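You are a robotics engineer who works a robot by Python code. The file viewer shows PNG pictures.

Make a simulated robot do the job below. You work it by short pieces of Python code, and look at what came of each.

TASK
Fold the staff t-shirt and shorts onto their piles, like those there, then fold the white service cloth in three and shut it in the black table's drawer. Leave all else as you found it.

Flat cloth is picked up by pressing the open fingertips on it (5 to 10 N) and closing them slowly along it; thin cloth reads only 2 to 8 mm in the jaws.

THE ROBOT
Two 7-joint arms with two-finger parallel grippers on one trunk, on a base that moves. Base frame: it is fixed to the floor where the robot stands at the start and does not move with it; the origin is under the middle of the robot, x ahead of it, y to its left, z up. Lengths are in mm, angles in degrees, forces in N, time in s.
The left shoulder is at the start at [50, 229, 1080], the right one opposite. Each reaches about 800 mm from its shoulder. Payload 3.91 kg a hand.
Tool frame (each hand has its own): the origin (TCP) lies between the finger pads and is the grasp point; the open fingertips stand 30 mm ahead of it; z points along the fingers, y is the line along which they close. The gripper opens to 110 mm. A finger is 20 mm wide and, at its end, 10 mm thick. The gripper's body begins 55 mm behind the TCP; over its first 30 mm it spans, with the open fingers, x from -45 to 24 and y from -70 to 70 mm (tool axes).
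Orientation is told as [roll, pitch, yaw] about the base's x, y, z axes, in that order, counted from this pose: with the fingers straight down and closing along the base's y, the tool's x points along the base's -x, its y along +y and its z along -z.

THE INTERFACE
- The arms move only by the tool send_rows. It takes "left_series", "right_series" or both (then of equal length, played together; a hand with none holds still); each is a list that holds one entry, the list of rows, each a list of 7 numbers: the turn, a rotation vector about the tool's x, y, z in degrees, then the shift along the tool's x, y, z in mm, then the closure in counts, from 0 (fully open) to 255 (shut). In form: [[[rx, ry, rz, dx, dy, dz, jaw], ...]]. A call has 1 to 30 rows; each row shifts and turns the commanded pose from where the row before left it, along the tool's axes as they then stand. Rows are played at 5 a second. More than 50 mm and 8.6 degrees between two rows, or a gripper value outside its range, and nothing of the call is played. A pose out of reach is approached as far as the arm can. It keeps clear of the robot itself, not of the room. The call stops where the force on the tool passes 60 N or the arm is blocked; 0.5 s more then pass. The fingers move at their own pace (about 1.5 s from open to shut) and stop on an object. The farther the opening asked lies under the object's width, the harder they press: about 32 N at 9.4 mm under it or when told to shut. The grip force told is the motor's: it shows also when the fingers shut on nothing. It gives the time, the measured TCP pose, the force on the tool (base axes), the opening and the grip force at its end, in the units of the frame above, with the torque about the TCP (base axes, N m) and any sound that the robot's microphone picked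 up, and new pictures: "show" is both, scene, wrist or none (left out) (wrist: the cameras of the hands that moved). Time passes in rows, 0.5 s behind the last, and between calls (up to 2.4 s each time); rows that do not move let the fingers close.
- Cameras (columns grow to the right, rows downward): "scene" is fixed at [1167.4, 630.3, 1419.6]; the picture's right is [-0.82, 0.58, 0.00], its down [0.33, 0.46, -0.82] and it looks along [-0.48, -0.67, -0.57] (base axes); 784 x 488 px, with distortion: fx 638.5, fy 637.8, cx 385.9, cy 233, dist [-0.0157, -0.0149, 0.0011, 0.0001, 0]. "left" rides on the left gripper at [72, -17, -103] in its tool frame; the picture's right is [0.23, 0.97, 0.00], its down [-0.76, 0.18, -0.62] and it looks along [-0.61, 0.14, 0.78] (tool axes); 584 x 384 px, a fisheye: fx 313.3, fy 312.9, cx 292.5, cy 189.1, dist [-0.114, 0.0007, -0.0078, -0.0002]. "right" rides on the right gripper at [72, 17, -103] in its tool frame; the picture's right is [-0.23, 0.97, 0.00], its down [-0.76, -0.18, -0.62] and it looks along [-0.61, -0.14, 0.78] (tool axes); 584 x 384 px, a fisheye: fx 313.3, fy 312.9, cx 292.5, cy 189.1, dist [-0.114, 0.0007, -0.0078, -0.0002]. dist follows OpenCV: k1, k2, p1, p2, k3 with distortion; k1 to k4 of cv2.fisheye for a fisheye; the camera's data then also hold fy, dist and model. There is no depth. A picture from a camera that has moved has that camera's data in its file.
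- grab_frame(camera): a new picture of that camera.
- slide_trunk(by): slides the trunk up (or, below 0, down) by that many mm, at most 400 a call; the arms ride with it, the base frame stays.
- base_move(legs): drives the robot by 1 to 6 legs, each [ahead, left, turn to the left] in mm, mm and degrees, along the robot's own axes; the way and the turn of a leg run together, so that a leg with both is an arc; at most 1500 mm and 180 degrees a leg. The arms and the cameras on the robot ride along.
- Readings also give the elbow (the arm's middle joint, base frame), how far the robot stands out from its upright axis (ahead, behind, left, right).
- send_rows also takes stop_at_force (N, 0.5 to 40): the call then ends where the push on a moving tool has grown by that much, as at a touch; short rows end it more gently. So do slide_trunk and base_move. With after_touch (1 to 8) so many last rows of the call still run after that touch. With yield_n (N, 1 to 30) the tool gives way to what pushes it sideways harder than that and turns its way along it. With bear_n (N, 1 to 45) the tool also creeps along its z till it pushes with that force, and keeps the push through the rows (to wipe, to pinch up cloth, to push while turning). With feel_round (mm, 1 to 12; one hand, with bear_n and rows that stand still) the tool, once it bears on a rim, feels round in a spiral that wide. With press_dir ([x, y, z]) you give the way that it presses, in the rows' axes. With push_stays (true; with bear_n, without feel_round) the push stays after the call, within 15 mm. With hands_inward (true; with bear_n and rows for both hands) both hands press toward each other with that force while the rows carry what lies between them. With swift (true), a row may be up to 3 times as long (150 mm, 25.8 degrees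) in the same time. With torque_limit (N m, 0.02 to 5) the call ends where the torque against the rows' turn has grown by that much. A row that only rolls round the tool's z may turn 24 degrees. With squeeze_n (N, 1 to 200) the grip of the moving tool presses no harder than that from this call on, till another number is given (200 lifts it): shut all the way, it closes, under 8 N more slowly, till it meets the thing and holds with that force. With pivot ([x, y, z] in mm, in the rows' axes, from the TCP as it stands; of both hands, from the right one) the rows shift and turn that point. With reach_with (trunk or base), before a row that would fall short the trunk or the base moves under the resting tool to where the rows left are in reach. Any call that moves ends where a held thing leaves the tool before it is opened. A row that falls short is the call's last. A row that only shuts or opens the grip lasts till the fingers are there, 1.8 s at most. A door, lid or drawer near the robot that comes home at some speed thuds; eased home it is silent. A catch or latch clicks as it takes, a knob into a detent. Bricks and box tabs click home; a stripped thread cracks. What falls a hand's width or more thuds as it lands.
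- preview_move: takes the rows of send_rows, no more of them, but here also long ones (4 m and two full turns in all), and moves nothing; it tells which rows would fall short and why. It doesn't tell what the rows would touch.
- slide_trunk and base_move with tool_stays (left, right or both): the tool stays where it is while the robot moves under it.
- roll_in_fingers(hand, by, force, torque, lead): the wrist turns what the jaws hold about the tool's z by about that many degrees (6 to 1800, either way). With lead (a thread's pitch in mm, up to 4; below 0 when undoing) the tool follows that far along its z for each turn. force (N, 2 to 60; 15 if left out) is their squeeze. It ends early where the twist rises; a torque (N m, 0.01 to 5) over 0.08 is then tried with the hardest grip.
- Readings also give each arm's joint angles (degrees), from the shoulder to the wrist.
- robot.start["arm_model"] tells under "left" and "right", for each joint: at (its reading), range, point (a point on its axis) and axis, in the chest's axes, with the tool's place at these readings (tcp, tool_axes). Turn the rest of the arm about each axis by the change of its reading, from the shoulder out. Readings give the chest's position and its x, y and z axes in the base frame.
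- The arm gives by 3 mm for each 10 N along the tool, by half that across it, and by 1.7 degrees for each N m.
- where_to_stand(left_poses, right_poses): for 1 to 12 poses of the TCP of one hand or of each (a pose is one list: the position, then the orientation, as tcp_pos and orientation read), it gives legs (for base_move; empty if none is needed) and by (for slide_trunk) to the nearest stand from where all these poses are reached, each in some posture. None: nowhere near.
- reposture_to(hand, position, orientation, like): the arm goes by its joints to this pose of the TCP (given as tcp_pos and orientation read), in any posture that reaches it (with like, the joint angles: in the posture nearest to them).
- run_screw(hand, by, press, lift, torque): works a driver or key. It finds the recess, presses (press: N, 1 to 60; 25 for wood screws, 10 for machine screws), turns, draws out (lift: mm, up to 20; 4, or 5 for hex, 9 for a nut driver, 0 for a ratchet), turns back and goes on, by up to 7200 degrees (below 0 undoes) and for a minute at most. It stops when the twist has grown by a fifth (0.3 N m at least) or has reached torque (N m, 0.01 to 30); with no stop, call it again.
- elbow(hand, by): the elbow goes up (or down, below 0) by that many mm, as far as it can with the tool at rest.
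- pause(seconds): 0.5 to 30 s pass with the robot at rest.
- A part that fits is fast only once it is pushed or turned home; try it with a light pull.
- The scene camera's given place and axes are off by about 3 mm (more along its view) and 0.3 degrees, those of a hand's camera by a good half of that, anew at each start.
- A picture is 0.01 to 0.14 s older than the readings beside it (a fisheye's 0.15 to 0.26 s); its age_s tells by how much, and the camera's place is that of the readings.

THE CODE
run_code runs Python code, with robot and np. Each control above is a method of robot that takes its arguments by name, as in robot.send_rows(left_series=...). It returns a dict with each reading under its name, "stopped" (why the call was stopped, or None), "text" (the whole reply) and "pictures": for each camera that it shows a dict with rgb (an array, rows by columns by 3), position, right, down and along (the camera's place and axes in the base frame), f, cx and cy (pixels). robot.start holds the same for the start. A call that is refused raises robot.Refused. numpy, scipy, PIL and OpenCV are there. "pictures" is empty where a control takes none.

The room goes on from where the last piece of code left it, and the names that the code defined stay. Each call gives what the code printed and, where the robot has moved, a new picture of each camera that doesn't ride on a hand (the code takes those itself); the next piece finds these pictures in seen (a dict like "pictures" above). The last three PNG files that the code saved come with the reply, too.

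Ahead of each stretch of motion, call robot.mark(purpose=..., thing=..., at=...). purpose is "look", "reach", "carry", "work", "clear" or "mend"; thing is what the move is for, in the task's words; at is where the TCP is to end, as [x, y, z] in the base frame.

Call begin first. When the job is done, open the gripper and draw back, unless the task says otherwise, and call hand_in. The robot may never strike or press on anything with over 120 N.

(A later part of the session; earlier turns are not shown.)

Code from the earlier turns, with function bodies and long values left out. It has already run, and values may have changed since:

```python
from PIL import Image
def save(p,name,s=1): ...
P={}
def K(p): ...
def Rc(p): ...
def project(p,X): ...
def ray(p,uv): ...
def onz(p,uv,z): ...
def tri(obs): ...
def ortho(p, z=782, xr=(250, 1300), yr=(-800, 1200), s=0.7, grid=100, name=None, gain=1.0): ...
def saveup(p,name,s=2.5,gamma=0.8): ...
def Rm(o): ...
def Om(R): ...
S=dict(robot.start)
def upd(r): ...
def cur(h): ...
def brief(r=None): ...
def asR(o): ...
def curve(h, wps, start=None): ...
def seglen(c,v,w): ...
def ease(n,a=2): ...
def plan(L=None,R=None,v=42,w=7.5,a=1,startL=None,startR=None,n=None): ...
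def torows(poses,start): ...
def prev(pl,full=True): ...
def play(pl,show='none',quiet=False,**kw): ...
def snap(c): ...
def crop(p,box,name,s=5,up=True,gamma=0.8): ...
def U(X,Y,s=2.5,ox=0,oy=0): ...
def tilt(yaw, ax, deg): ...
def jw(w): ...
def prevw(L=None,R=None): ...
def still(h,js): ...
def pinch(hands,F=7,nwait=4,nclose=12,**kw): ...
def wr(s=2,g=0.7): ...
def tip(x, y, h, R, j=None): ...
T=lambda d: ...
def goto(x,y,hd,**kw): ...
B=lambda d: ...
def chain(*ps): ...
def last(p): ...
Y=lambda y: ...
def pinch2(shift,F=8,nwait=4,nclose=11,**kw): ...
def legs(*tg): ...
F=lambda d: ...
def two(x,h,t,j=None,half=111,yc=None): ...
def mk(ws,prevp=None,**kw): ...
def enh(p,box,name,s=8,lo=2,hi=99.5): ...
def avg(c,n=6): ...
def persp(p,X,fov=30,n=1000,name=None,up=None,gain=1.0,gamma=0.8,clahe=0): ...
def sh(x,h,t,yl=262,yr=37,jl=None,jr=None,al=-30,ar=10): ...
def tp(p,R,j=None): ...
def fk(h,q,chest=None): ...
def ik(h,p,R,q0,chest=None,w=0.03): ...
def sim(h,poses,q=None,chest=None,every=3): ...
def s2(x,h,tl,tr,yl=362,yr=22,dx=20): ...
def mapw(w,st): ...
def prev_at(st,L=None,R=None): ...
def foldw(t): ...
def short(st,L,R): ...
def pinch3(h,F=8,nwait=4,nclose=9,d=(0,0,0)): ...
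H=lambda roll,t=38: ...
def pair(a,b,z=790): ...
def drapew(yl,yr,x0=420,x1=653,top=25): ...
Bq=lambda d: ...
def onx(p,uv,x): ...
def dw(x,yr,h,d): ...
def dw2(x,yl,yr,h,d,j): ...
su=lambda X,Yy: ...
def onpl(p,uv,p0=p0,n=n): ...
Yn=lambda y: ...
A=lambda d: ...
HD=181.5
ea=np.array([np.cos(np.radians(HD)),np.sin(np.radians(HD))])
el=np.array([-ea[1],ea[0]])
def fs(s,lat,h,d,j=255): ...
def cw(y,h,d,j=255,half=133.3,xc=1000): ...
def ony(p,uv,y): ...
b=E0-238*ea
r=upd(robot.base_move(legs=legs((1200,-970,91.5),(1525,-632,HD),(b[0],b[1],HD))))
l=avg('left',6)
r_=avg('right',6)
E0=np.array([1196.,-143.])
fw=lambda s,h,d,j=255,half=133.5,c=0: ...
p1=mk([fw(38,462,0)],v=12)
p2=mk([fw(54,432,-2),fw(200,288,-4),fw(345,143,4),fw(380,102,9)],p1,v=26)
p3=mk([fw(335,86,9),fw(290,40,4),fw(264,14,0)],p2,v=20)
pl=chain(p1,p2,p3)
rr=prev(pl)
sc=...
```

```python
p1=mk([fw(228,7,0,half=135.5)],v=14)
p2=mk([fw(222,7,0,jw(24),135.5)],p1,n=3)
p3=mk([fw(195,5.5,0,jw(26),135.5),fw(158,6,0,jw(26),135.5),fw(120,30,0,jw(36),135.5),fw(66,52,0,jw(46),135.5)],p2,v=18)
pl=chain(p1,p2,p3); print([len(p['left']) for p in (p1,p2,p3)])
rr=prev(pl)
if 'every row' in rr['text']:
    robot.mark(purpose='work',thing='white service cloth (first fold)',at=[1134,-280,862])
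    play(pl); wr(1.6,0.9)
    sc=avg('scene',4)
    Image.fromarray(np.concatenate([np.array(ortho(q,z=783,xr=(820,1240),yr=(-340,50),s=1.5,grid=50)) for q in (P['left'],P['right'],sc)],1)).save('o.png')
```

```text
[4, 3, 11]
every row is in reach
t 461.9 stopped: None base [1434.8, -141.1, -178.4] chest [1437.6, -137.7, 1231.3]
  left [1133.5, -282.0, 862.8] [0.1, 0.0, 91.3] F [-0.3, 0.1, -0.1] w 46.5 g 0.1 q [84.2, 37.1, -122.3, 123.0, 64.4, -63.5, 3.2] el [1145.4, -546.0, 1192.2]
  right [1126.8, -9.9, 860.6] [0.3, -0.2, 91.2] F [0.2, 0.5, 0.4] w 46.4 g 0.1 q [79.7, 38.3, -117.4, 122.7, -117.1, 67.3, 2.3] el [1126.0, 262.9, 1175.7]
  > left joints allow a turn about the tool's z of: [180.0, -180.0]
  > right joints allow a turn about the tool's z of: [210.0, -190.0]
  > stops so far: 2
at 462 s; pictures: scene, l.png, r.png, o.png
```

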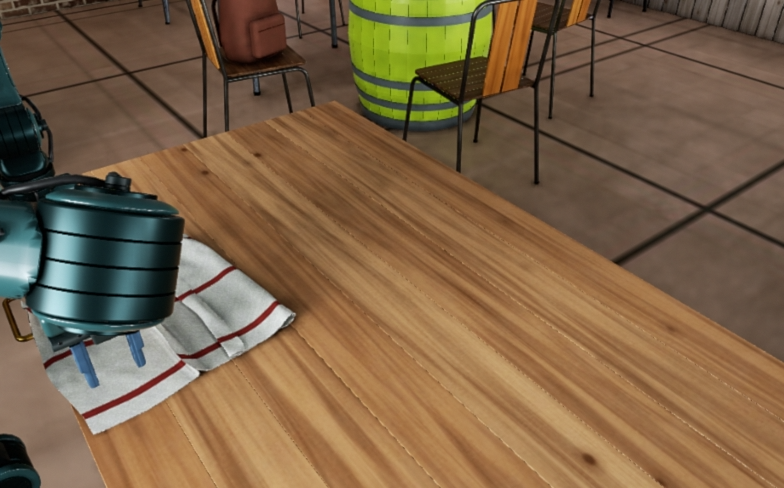

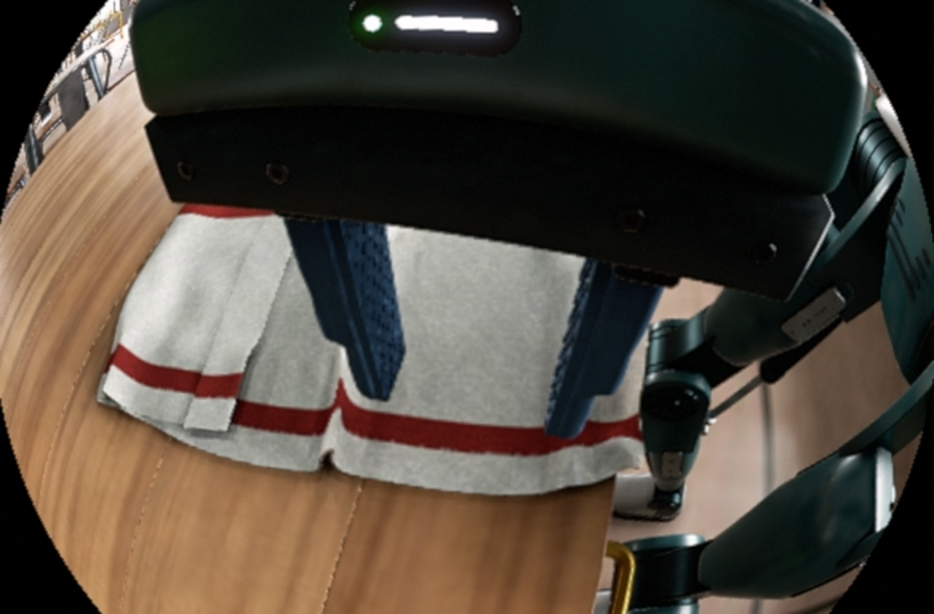

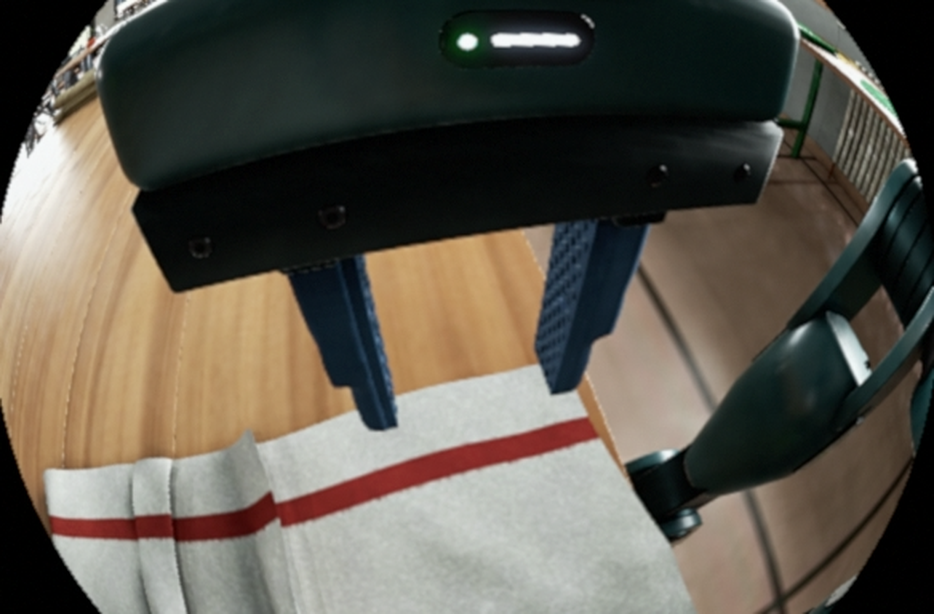

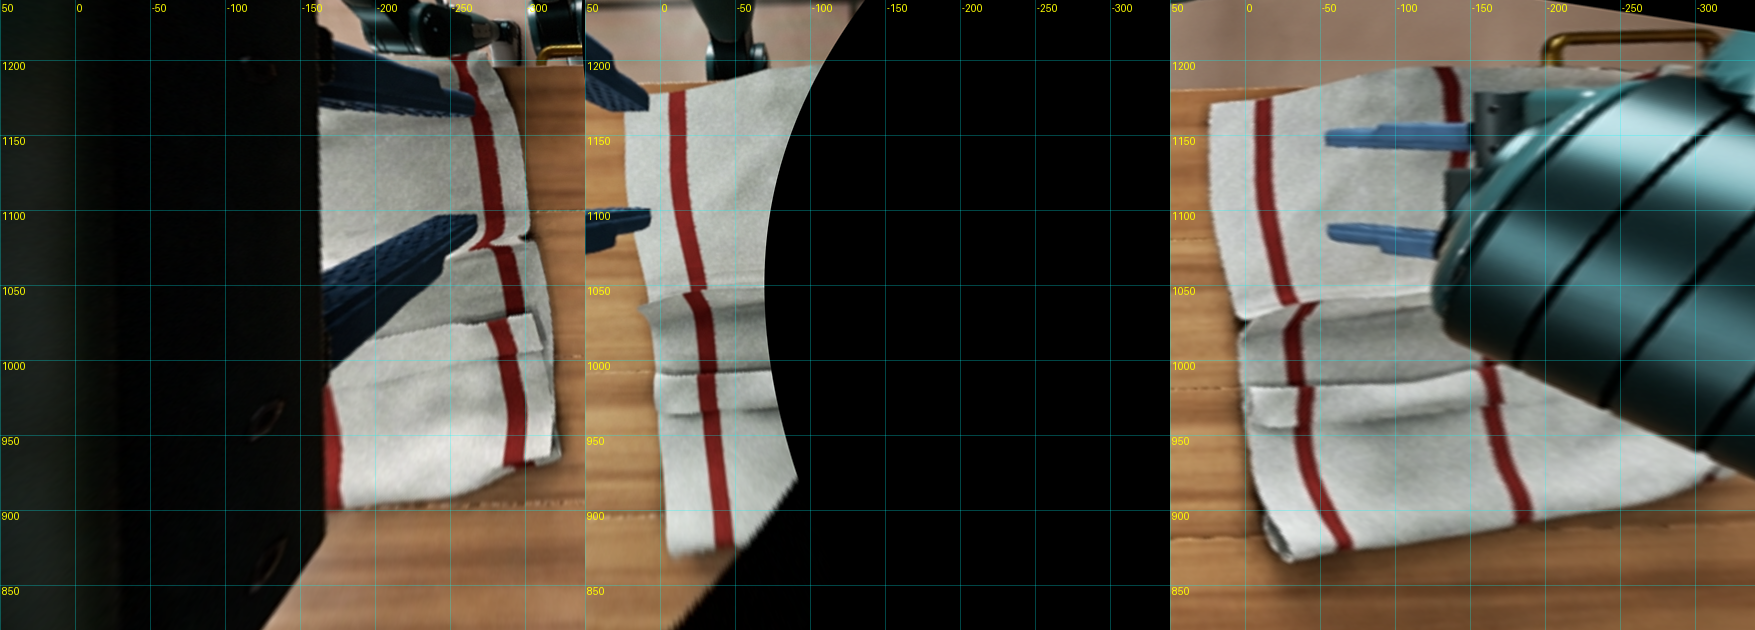

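```python
l=avg('left',8); r_=avg('right',8); sc=avg('scene',8)
print(l['position'],r_['position'])
rows=[]
for z in (782,797):
    rows.append(np.concatenate([np.array(ortho(l,z=z,xr=(980,1140),yr=(-330,-190),s=3,grid=20,gain=1.15)),np.array(ortho(r_,z=z,xr=(980,1140),yr=(-100,40),s=3,grid=20,gain=1.1)),np.array(ortho(sc,z=z,xr=(980,1140),yr=(-100,40),s=3,grid=20,gain=1.1))],1))
Image.fromarray(np.concatenate(rows,0)).save('o.png')
# reach of the remaining work from one stand behind the drawer
E1=np.array([1202.,-353.])
def fs1(s,lat,h,d,j=255):
    p=E1+s*ea+lat*el
    return tip(p[0],p[1],h,tilt(HD-90,HD,d),j)
f1=lambda s,h,d,j=255,half=134,c=0:(fs1(s,c+half,h,d,j),fs1(s,c-half,h,d,j))
for sb,lat in ((-520,0),(-540,0),(-540,-40),(-570,-40)):
    b=E1+sb*ea+lat*el; st=(b[0],b[1],HD,1230)
    ws=[f1(35,330,20),f1(200,150,32),f1(35,12,35),f1(60,4,40),f1(-5,2,55),f1(-20,100,20),f1(-15,40,5),f1(-150,-88,0),f1(-150,-88,20)]
    print(sb,lat,short(st,[w[0] for w in ws],[w[1] for w in ws]))
    hw=[(np.array([*(E1+s*ea+30*el),722.]),tilt(HD-90,HD,d),0) for s,d in ((-30,22),(-170,12),(-310,0))]
    print('   handle',short(st,hw,None))
```

```text
[1152.8 -353.7  964.9] [1111.1  -82.8  965.3]
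-520 0 right : row 5, 6 (row 5: joint 3, 5 at its end (1 is at the shoulder); short by 36.0 mm and 8.0 degrees
   handle OK
-540 0 right : row 5, 6 (row 5: joint 3, 5 at its end (1 is at the shoulder); short by 33.0 mm and 8.0 degrees
   handle OK
-540 -40 right : row 5 (row 5: joint 3, 5 at its end (1 is at the shoulder); short by 17.0 mm and 4.0 degrees
   handle OK
-570 -40 left : row 2 (row 2: the arm is stretched; short by 13.0 mm and 1.0 degrees | right : row 2, 5 (row 2: the arm is stretched; short by 35.0 mm and 2.0 degrees
   handle OK
at 462 s; pictures: scene, o.png
```

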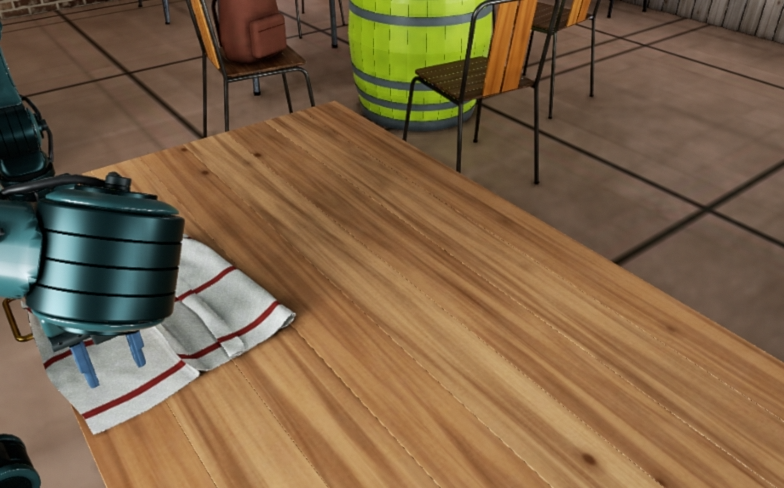

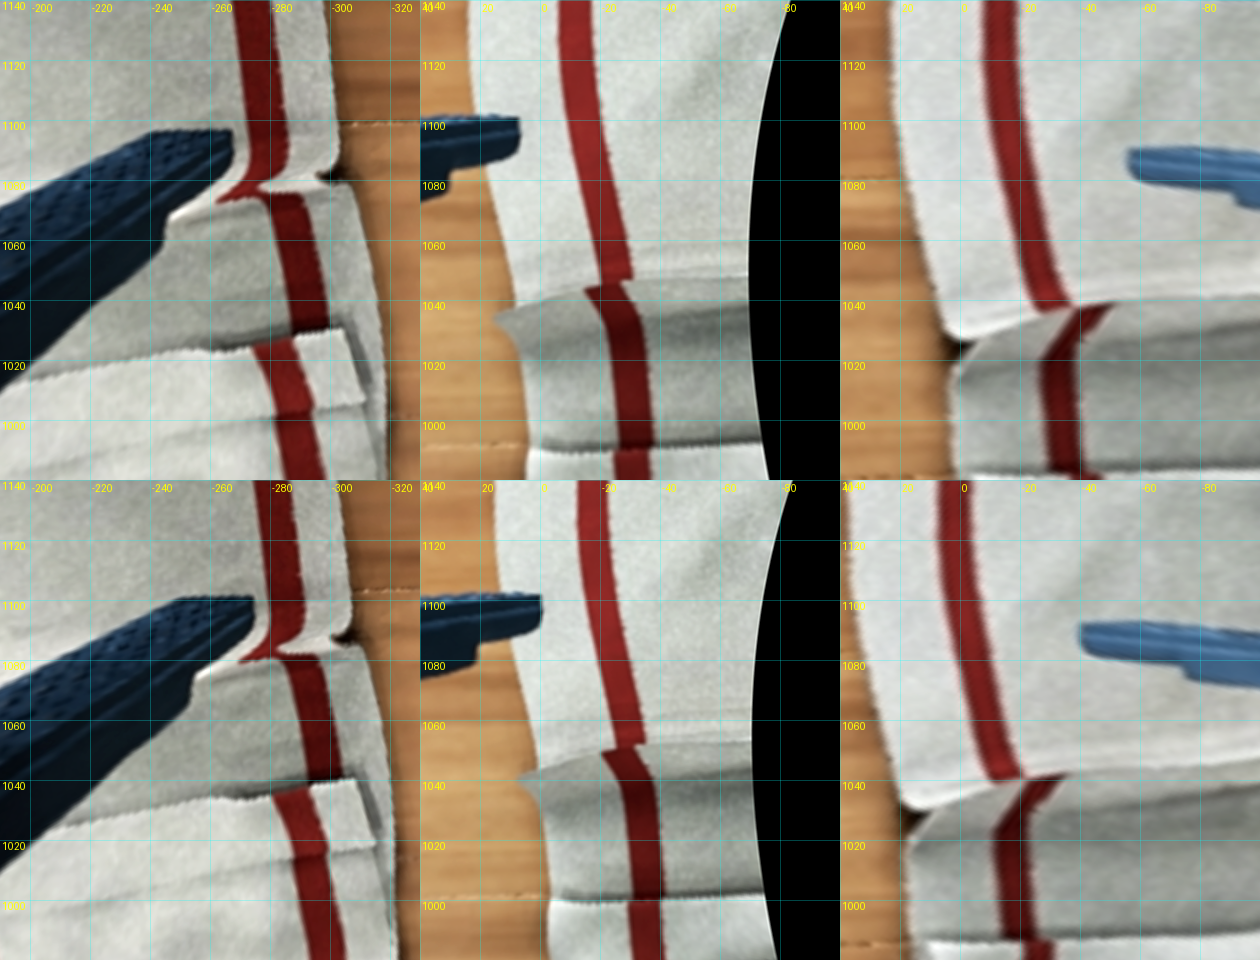

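```python
j=jw(40)
pl=plan(L=[tip(1081,-280,38,Y(97),j),tip(1080.5,-280,4,Y(97),j)],R=[tip(1043,-16,38,Y(96),j),tip(1042,-16,4,Y(96),j)],v=24)
rr=prev(pl)
if 'every row' in rr['text']:
    robot.mark(purpose='mend',thing='white service cloth (crease at one third)',at=[1080,-280,811])
    r=play(pl,quiet=True)
    if not r['stopped']:
        pinch2({'left':[0.4,0,0],'right':[0.4,0,0]},F=6,nwait=3,nclose=7)
    wr(1.6,0.9)
```

```text
every row is in reach
t 469.1 stopped: None base [1434.8, -141.1, -178.4] chest [1437.7, -136.3, 1229.6]
  left [1082.1, -279.1, 812.6] [0.3, 0.0, 96.9] F [1.6, 1.5, 4.7] w 2.5 g 32.0 q [78.6, 32.1, -121.6, 106.5, 66.8, -58.0, -0.6] el [1130.3, -525.2, 1169.2]
  right [1041.9, -17.3, 811.3] [0.1, -0.1, 96.4] F [-0.6, -1.0, 7.0] w 2.7 g 32.1 q [75.7, 31.5, -115.6, 99.7, -110.1, 60.6, -18.4] el [1114.6, 229.3, 1156.3]
  > left joints allow a turn about the tool's z of: [180.0, -240.0]
  > right joints allow a turn about the tool's z of: [200.0, -160.0]
  > stops so far: 2
at 469 s; pictures: scene, l.png, r.png
```

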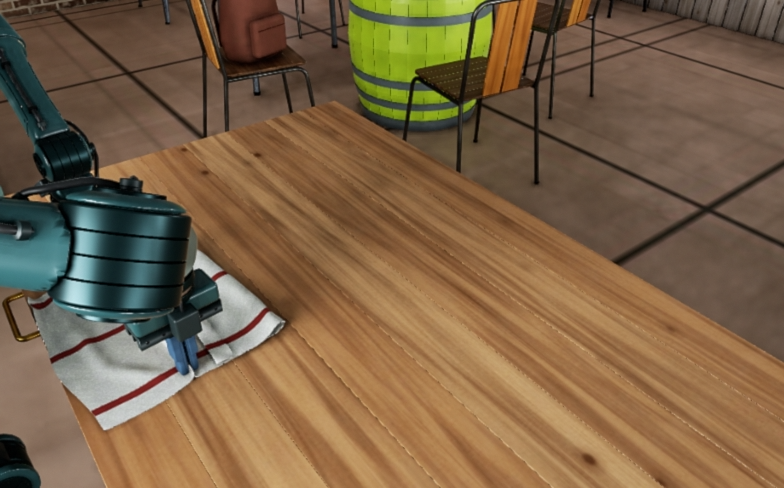

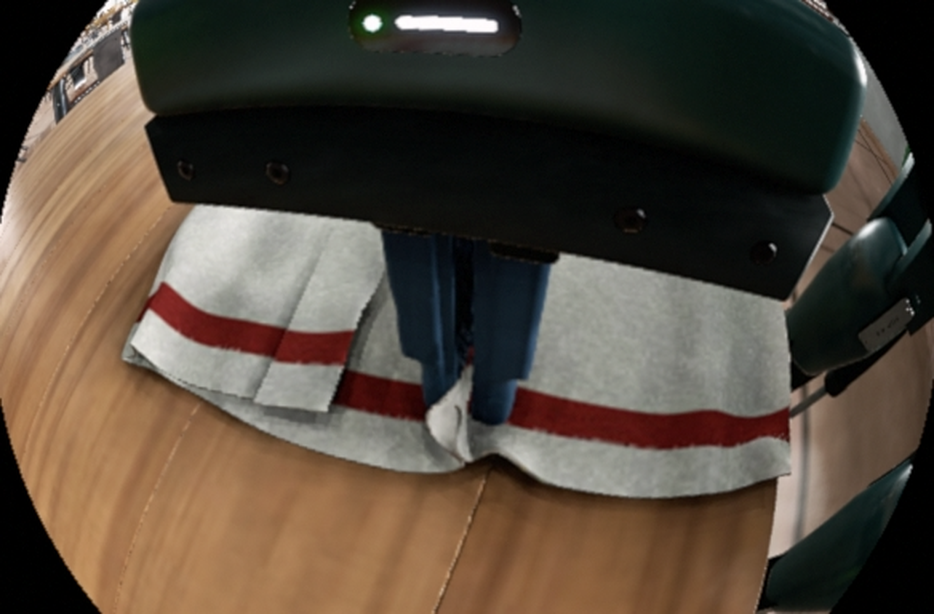

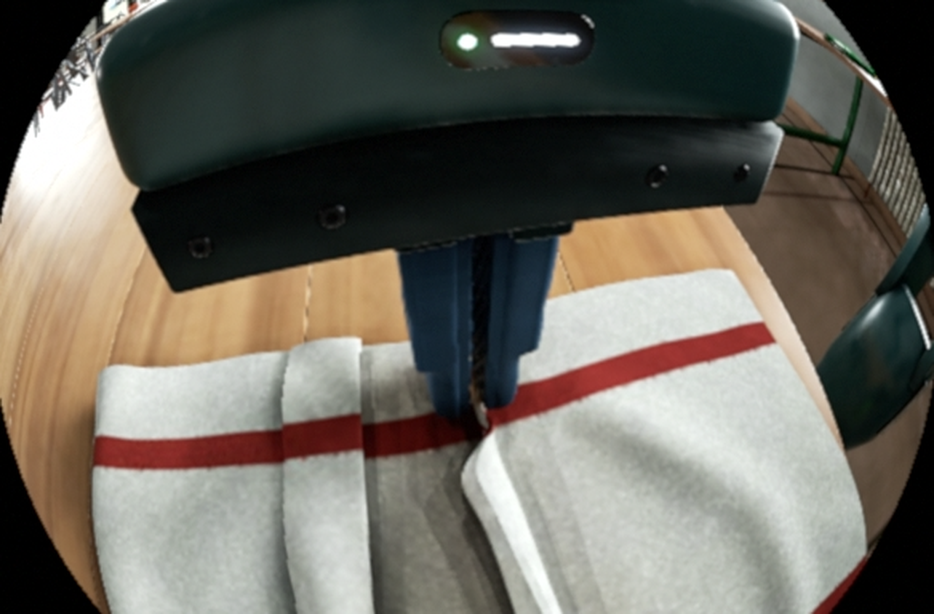

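```python
l=P['left']; r_=P['right']
print('R edge',onz(l,U(790,423,1.6),782).round(),onz(r_,U(768,332,1.6),782).round())
fw=lambda s,h,d,j=255,half=133,c=0:(fs(s,c+half,h,d,j),fs(s,c-half,h,d,j))
pl=mk([(tip(1070,-279,45,Y(96),255),tip(1036,-16,45,Y(95.5),255)),fw(205,190,8),fw(305,350,20)],v=32)
print(len(pl['left']))
rr=prev(pl)
if 'every row' in rr['text']:
    robot.mark(purpose='mend',thing='white service cloth (hang it out flat)',at=[905,-284,1158])
    play(pl); wr(1.6,0.9)
    sc=avg('scene',4); Image.fromarray(sc['rgb'][0:400,0:400]).resize((1000,1000),Image.BICUBIC).save('s.png')
```

```text
R edge [1199. -258.  782.] [1162.  -11.  782.]
14
every row is in reach
t 472.4 stopped: None base [1434.8, -141.1, -178.4] chest [1437.6, -136.6, 1231.4]
  left [900.5, -283.9, 1154.1] [19.1, -0.1, 91.6] F [0.4, 2.1, 0.2] w 2.5 g 31.9 q [112.7, 32.1, -102.8, 92.5, 92.6, -79.1, -30.1] el [1144.5, -521.1, 1331.0]
  right [896.1, -15.2, 1156.2] [19.7, 0.3, 91.1] F [-0.1, -2.7, 0.4] w 2.7 g 32.2 q [109.1, 33.7, -97.2, 93.8, -90.9, 82.4, -29.2] el [1122.6, 241.0, 1317.5]
  > left joints allow a turn about the tool's z of: [140.0, -200.0]
  > right joints allow a turn about the tool's z of: [200.0, -140.0]
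  > stops so far: 2
at 473 s; pictures: scene, l.png, r.png, s.png
```

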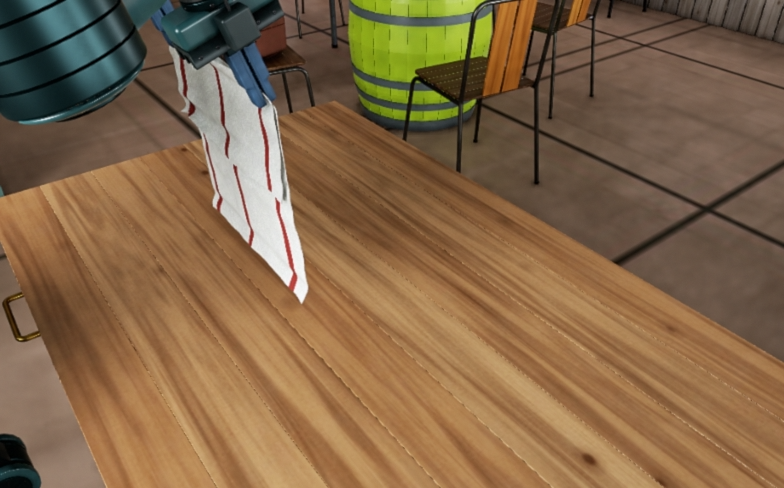

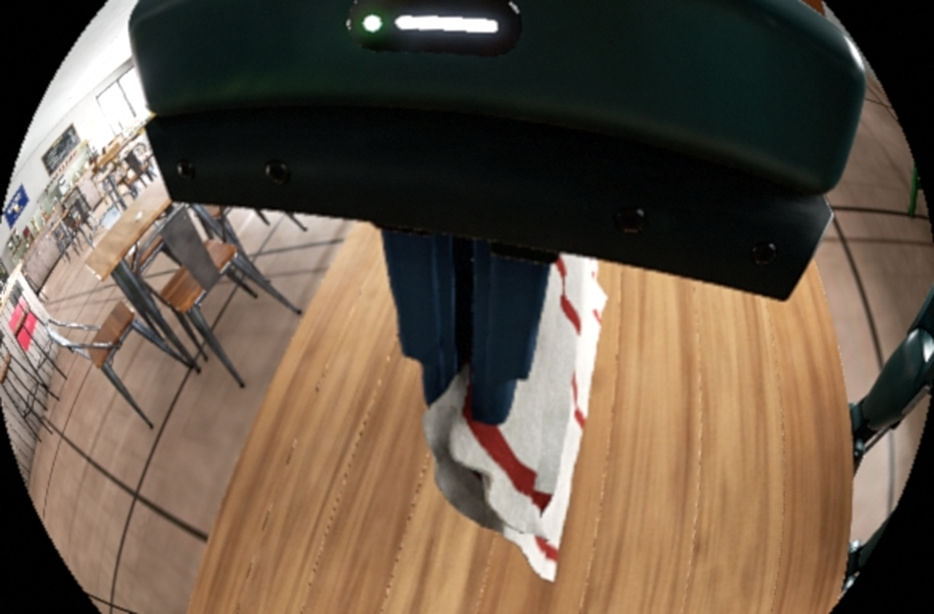

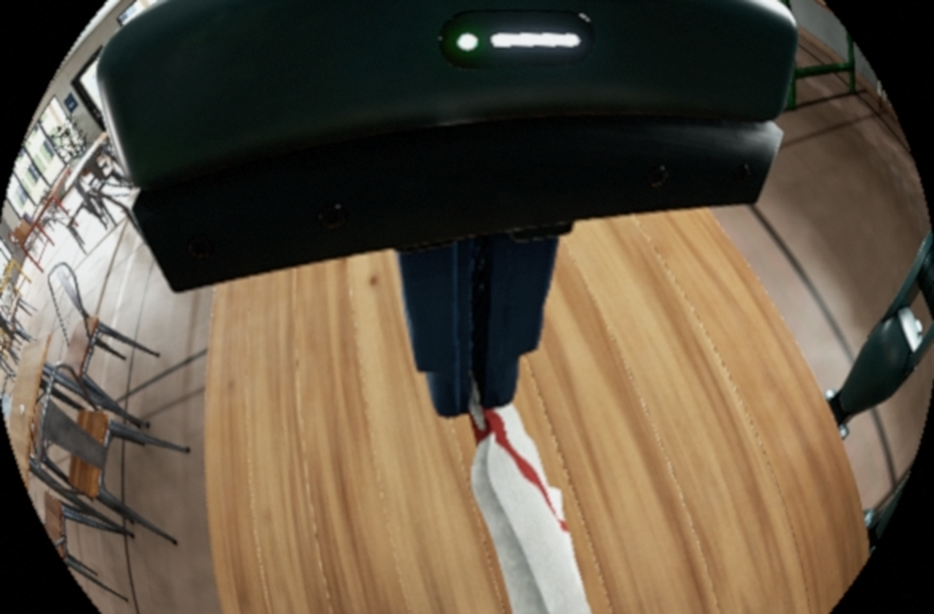

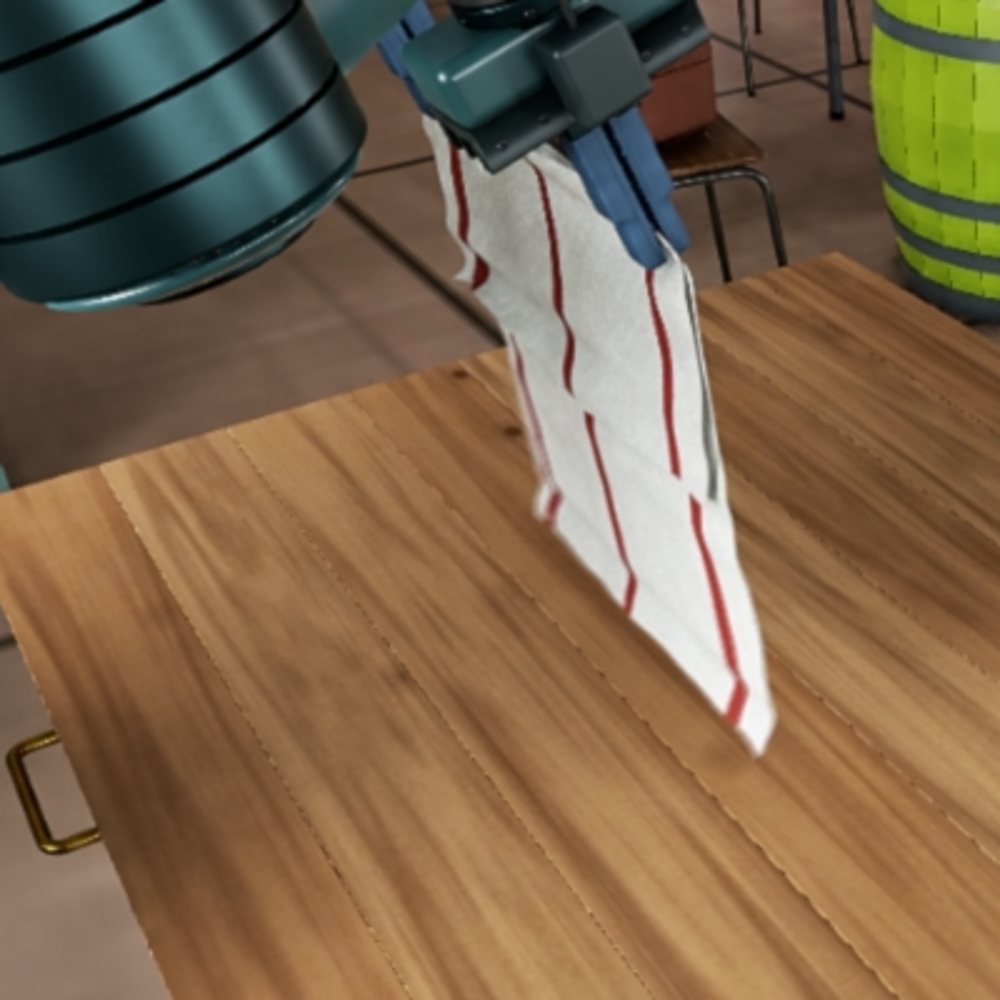

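```python
sc=P['scene']
for nm,uv,y in [('P right',(762,755),8),('lip right',(776,718),8),('R right',(712,500),8),('P mid',(627,612),-152),('R mid',(568,391),-152),('P left',(535,515),-305),('R left',(457,276),-305)]:
    print(nm,ony(sc,(uv[0]/2.5-.5,uv[1]/2.5-.5),y).round())
b=E1-528*ea-25*el
robot.mark(purpose='carry',thing='white service cloth',at=[1190,-470,1154])
r=upd(robot.base_move(legs=legs((b[0],b[1],HD)))); brief(r)
wr(1.6,0.9)
```

```text
P right [866.   8. 832.]
lip right [855.   8. 854.]
R right [ 880.    8. 1005.]
P mid [ 872. -152.  840.]
R mid [ 887. -152.  999.]
P left [ 870. -305.  832.]
R left [ 892. -305. 1016.]
t 475.7 stopped: None base [1731.5, -306.8, -178.4] chest [1728.8, -310.2, 1229.3]
  left [1193.8, -455.8, 1151.5] [19.0, 0.0, 91.5] F [-0.3, 2.8, 0.4] w 2.5 g 31.9 q [112.7, 32.2, -102.8, 92.6, 92.6, -79.0, -30.0] el [1438.1, -697.2, 1330.4]
  right [1190.2, -187.9, 1155.1] [19.7, 0.3, 91.0] F [-0.9, -1.8, 0.0] w 2.7 g 31.6 q [109.1, 33.7, -97.3, 93.9, -91.0, 82.3, -29.2] el [1415.2, 63.9, 1314.2]
  > stops so far: 2
at 476 s; pictures: scene, l.png, r.png
```

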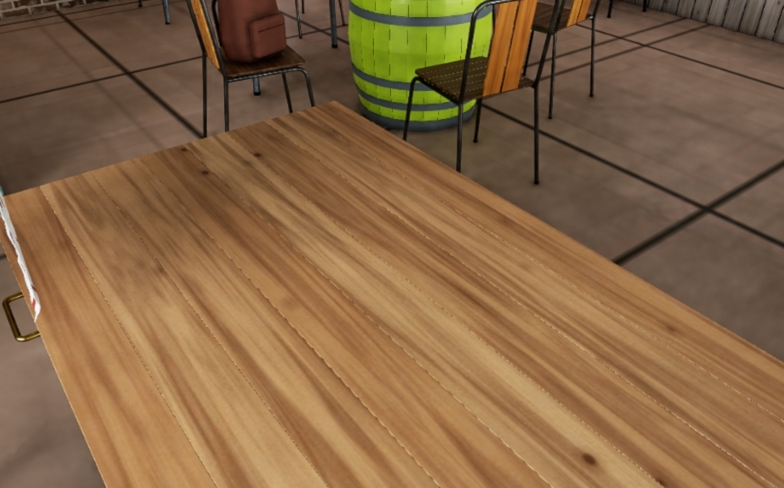

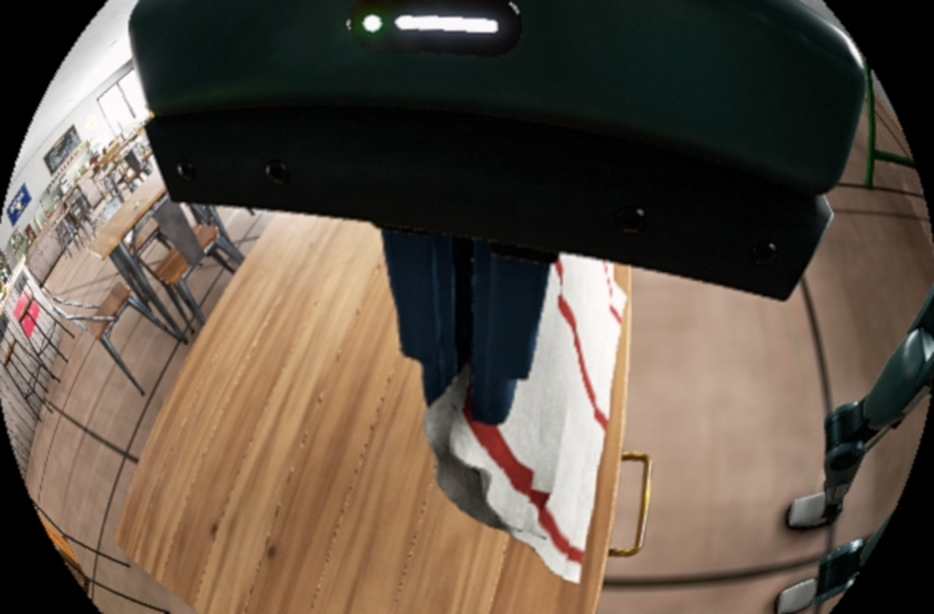

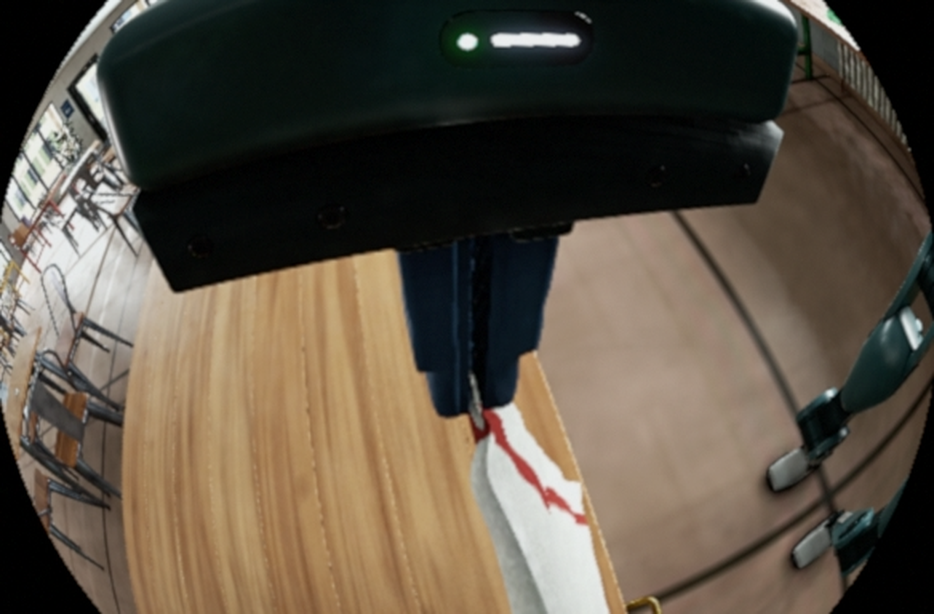

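```python
l=avg('left',6); r_=avg('right',6); LH=l; RH=r_
for uv in [(649,459),(638,551)]: print(onz(l,U(*uv,1.6),713).round())
for uv in [(628,330),(612,520),(600,600)]: print(onz(l,U(*uv,1.6),780).round())
f1=lambda s,h,d,j=255,half=132.5,c=-12:(fs1(s,c+half,h,d,j),fs1(s,c-half,h,d,j))
p1=mk([f1(10,312,20)],v=12)
p2=mk([f1(22,286,21),f1(100,208,27),f1(180,131,30)],p1,v=22)
p3=mk([f1(166,120,30),f1(110,65,33),f1(68,25,35),f1(52,16,35)],p2,v=18)
pl=chain(p1,p2,p3); print([len(p['left']) for p in (p1,p2,p3)])
rr=prev(pl)
if 'every row' in rr['text']:
    robot.mark(purpose='work',thing='white service cloth (fold in three)',at=[1170,-475,820])
    play(chain(p1,p2)); wr(1.6,0.9)
    sc=avg('scene',4); Image.fromarray(sc['rgb'][60:400,0:300]).resize((900,1020),Image.BICUBIC).save('s.png')
```

```text
[1230. -298.  713.]
[1232. -411.  713.]
[1196. -161.  780.]
[1203. -394.  780.]
[1208. -479.  780.]
[5, 13, 11]
every row is in reach
t 482.7 stopped: None base [1732.0, -307.1, -178.4] chest [1731.8, -310.7, 1230.8]
  left [1041.1, -479.3, 938.8] [30.2, 0.0, 91.4] F [0.1, 0.6, -0.3] w 2.5 g 31.9 q [84.5, 15.4, -108.3, 49.8, 76.8, -47.8, -44.7] el [1385.5, -613.3, 1194.3]
  right [1034.2, -213.8, 936.9] [29.9, 0.0, 91.6] F [0.6, 0.1, 0.0] w 2.7 g 31.8 q [81.9, 10.5, -103.1, 45.7, -107.2, 51.0, -44.3] el [1369.8, -54.0, 1181.4]
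  > left joints allow a turn about the tool's z of: [120.0, -220.0]
  > right joints allow a turn about the tool's z of: [220.0, -130.0]
  > stops so far: 2
at 483 s; pictures: scene, l.png, r.png, s.png
```

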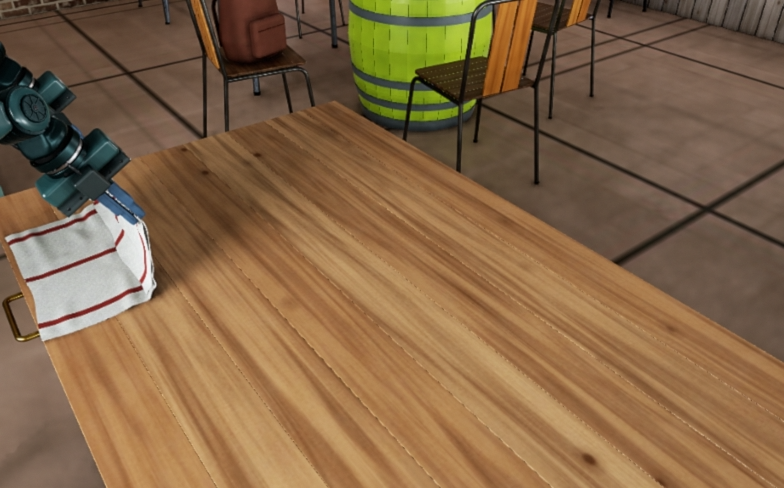

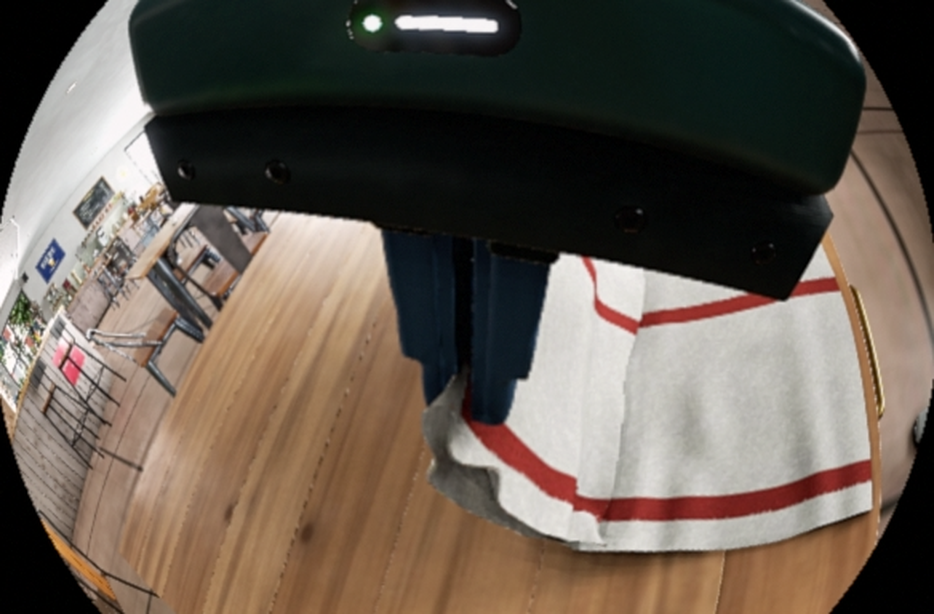

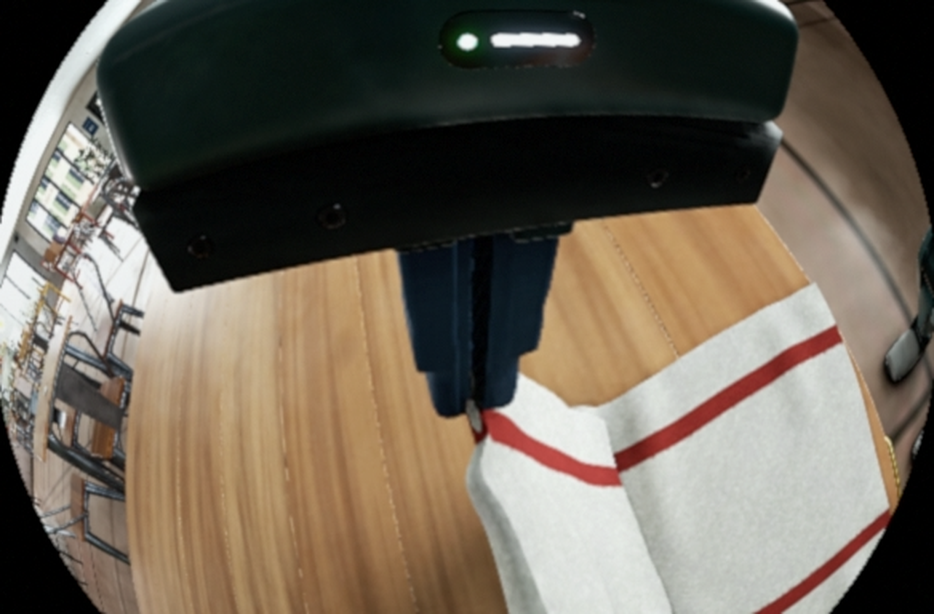

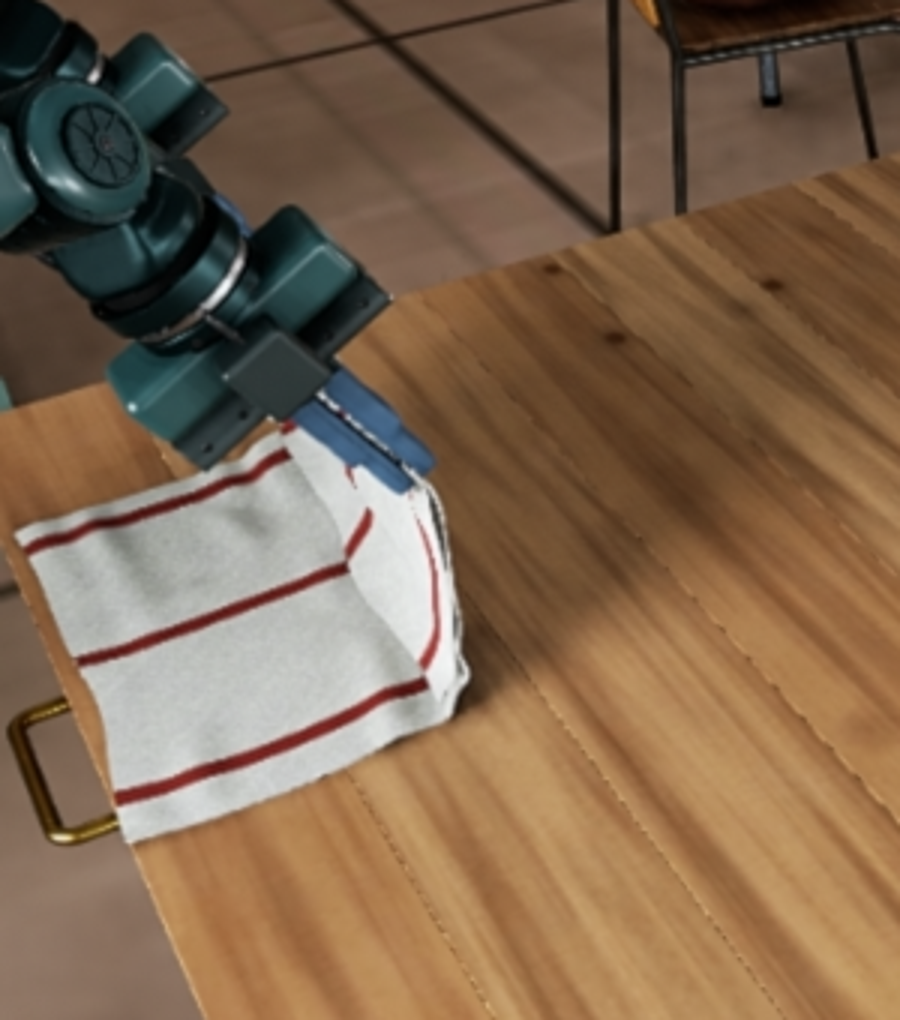

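```python
l=P['left']; r_=P['right']; sc=P['scene']
ss=lambda p:(round(float((p[:2]-E1)@ea)),round(float((p[:2]-E1)@el)),round(float(p[2]-780)))
su=lambda X,Yy:(X/3-.5,60+Yy/3-.5)
X,e=tri([(l,U(638,326,1.6)),(sc,su(347,566))]); print('R end mid',ss(X),e)
X,e=tri([(r_,U(620,478,1.6)),(sc,su(425,668))]); print('R end right',ss(X),e)
for nm,q,uv in [('R end mid',l,(638,326)),('R end left',l,(600,520)),('R end right',r_,(620,478)),('P mid',l,(835,284)),('P left',l,(870,470)),('P right',r_,(838,333)),('P mid r',r_,(887,517)),('P lc',l,(871,511)),('P rc',r_,(815,284))]:
    print(nm,ss(onz(q,U(*uv,1.6),784)))
print([ss(np.array(S[h+'_tcp_pos'])+30*cur(h)[1][:,2]) for h in('left','right')])
```

```text
R end mid (165, -4, 1) [1.9, 1.9]
R end right (166, -128, 6) [3.2, 3.2]
R end mid (162, -1, 4)
R end left (174, 123, 4)
R end right (163, -129, 4)
P mid (20, -5, 4)
P left (17, 121, 4)
P right (14, -134, 4)
P mid r (24, -13, 4)
P lc (16, 145, 4)
P rc (10, -168, 4)
[(179, 122, 133), (179, -144, 131)]
at 483 s; pictures: none, as the robot has not moved
```

```python
p3=mk([f1(168,137,30),f1(150,126,30),f1(125,100,31),f1(86,60,33),f1(52,26,35),f1(38,17,35)],v=17)
print(len(p3['left']))
rr=prev(p3)
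if 'every row' in rr['text']:
    robot.mark(purpose='work',thing='white service cloth (fold in three)',at=[1184,-475,821])
    play(p3); wr(1.6,0.9)
    sc=avg('scene',4); Image.fromarray(sc['rgb'][140:380,0:220]).resize((880,960),Image.BICUBIC).save('s.png')
```

```text
13
every row is in reach
t 486.1 stopped: None base [1732.0, -307.1, -178.4] chest [1731.8, -310.8, 1230.7]
  left [1183.2, -473.6, 821.0] [34.7, -0.1, 91.5] F [0.5, 1.0, 0.1] w 2.5 g 31.9 q [75.8, 28.3, -117.8, 85.6, 34.1, -47.7, 2.6] el [1420.4, -680.5, 1150.4]
  right [1175.6, -209.7, 822.4] [35.0, 0.2, 91.5] F [-0.5, 0.2, 0.0] w 2.7 g 32.1 q [73.0, 24.5, -113.7, 83.8, -146.6, 51.4, 1.6] el [1397.2, 23.7, 1139.4]
  > left joints allow a turn about the tool's z of: [200.0, -250.0]
  > right joints allow a turn about the tool's z of: [200.0, -200.0]
  > stops so far: 2
at 486 s; pictures: scene, l.png, r.png, s.png
```

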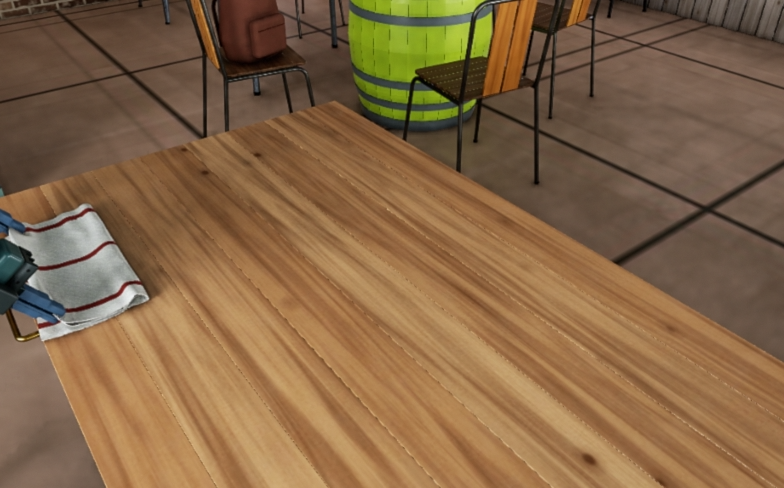

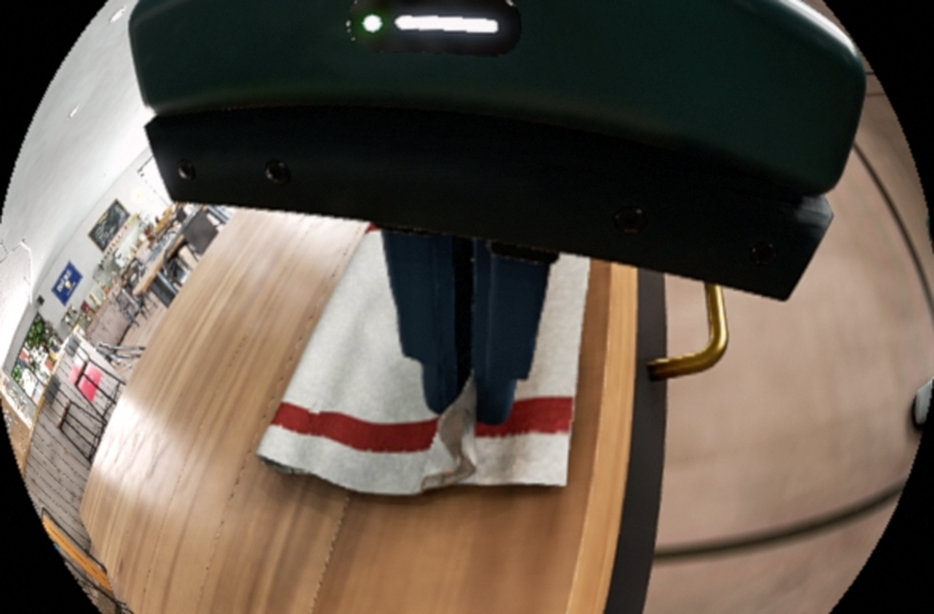

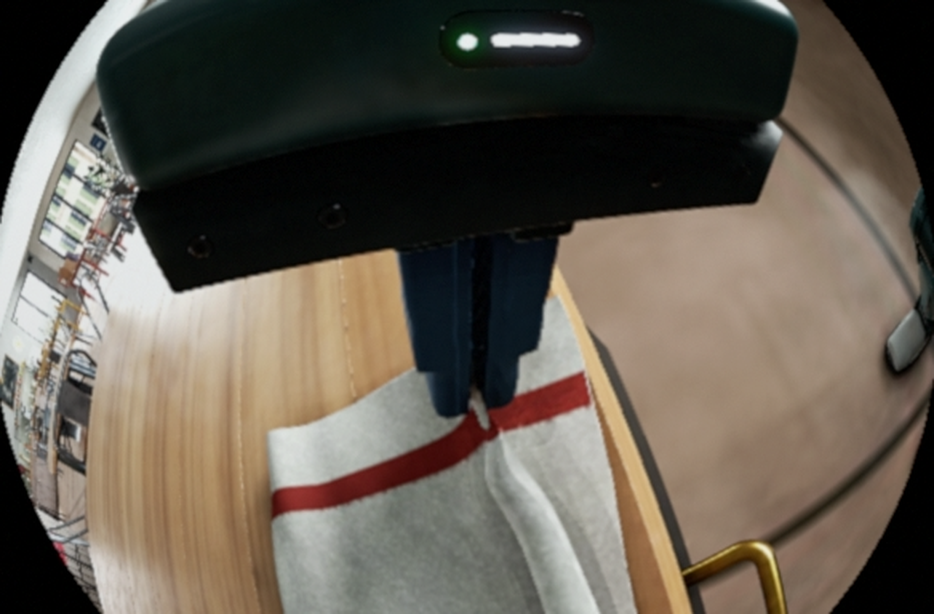

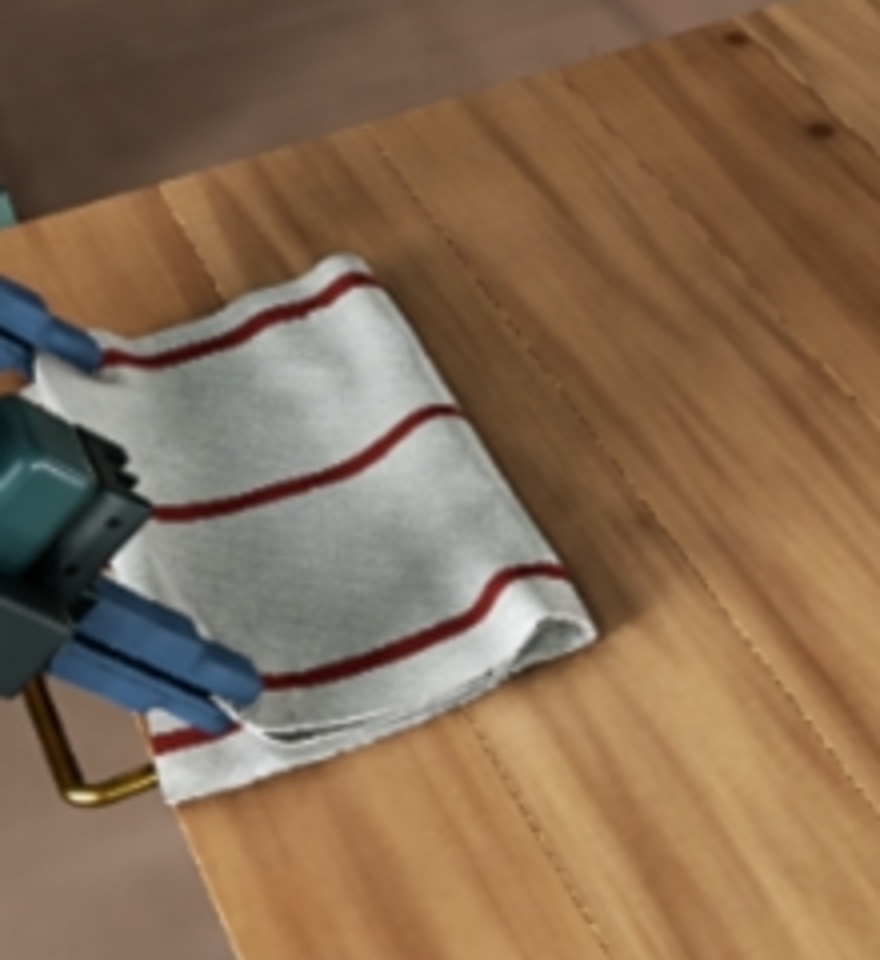

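```python
l=avg('left',8); r_=avg('right',8); sc=avg('scene',10)
for nm,q,uv,z in [('far fold left',l,(272,420),788),('far lc',l,(258,456),784),('P left',l,(572,414),782),('P lc',l,(566,485),782),('edge',l,(598,420),780),('far fold right',r_,(272,503),790),('far rc',r_,(269,432),786),('P right',r_,(587,388),782),('P rc',r_,(556,296),782),('P r2',r_,(630,600),782),('edge',r_,(662,600),780)]:
    print(nm,ss(onz(q,U(*uv,1.6),z)))
Image.fromarray(sc['rgb'][265:345,30:160]).resize((1300,800),Image.BICUBIC).save('s.png')
Image.fromarray(l['rgb'][::-1,::-1][225:325,150:370]).resize((1540,700),Image.BICUBIC).save('l.png')
```

```text
far fold left (165, 116, 8)
far lc (172, 135, 4)
P left (8, 121, 2)
P lc (6, 144, 2)
edge (0, 123, 0)
far fold right (153, -142, 10)
far rc (157, -181, 6)
P right (8, -133, 2)
P rc (6, -168, 2)
P r2 (17, -66, 2)
edge (8, -62, 0)
at 486 s; pictures: s.png, l.png
```

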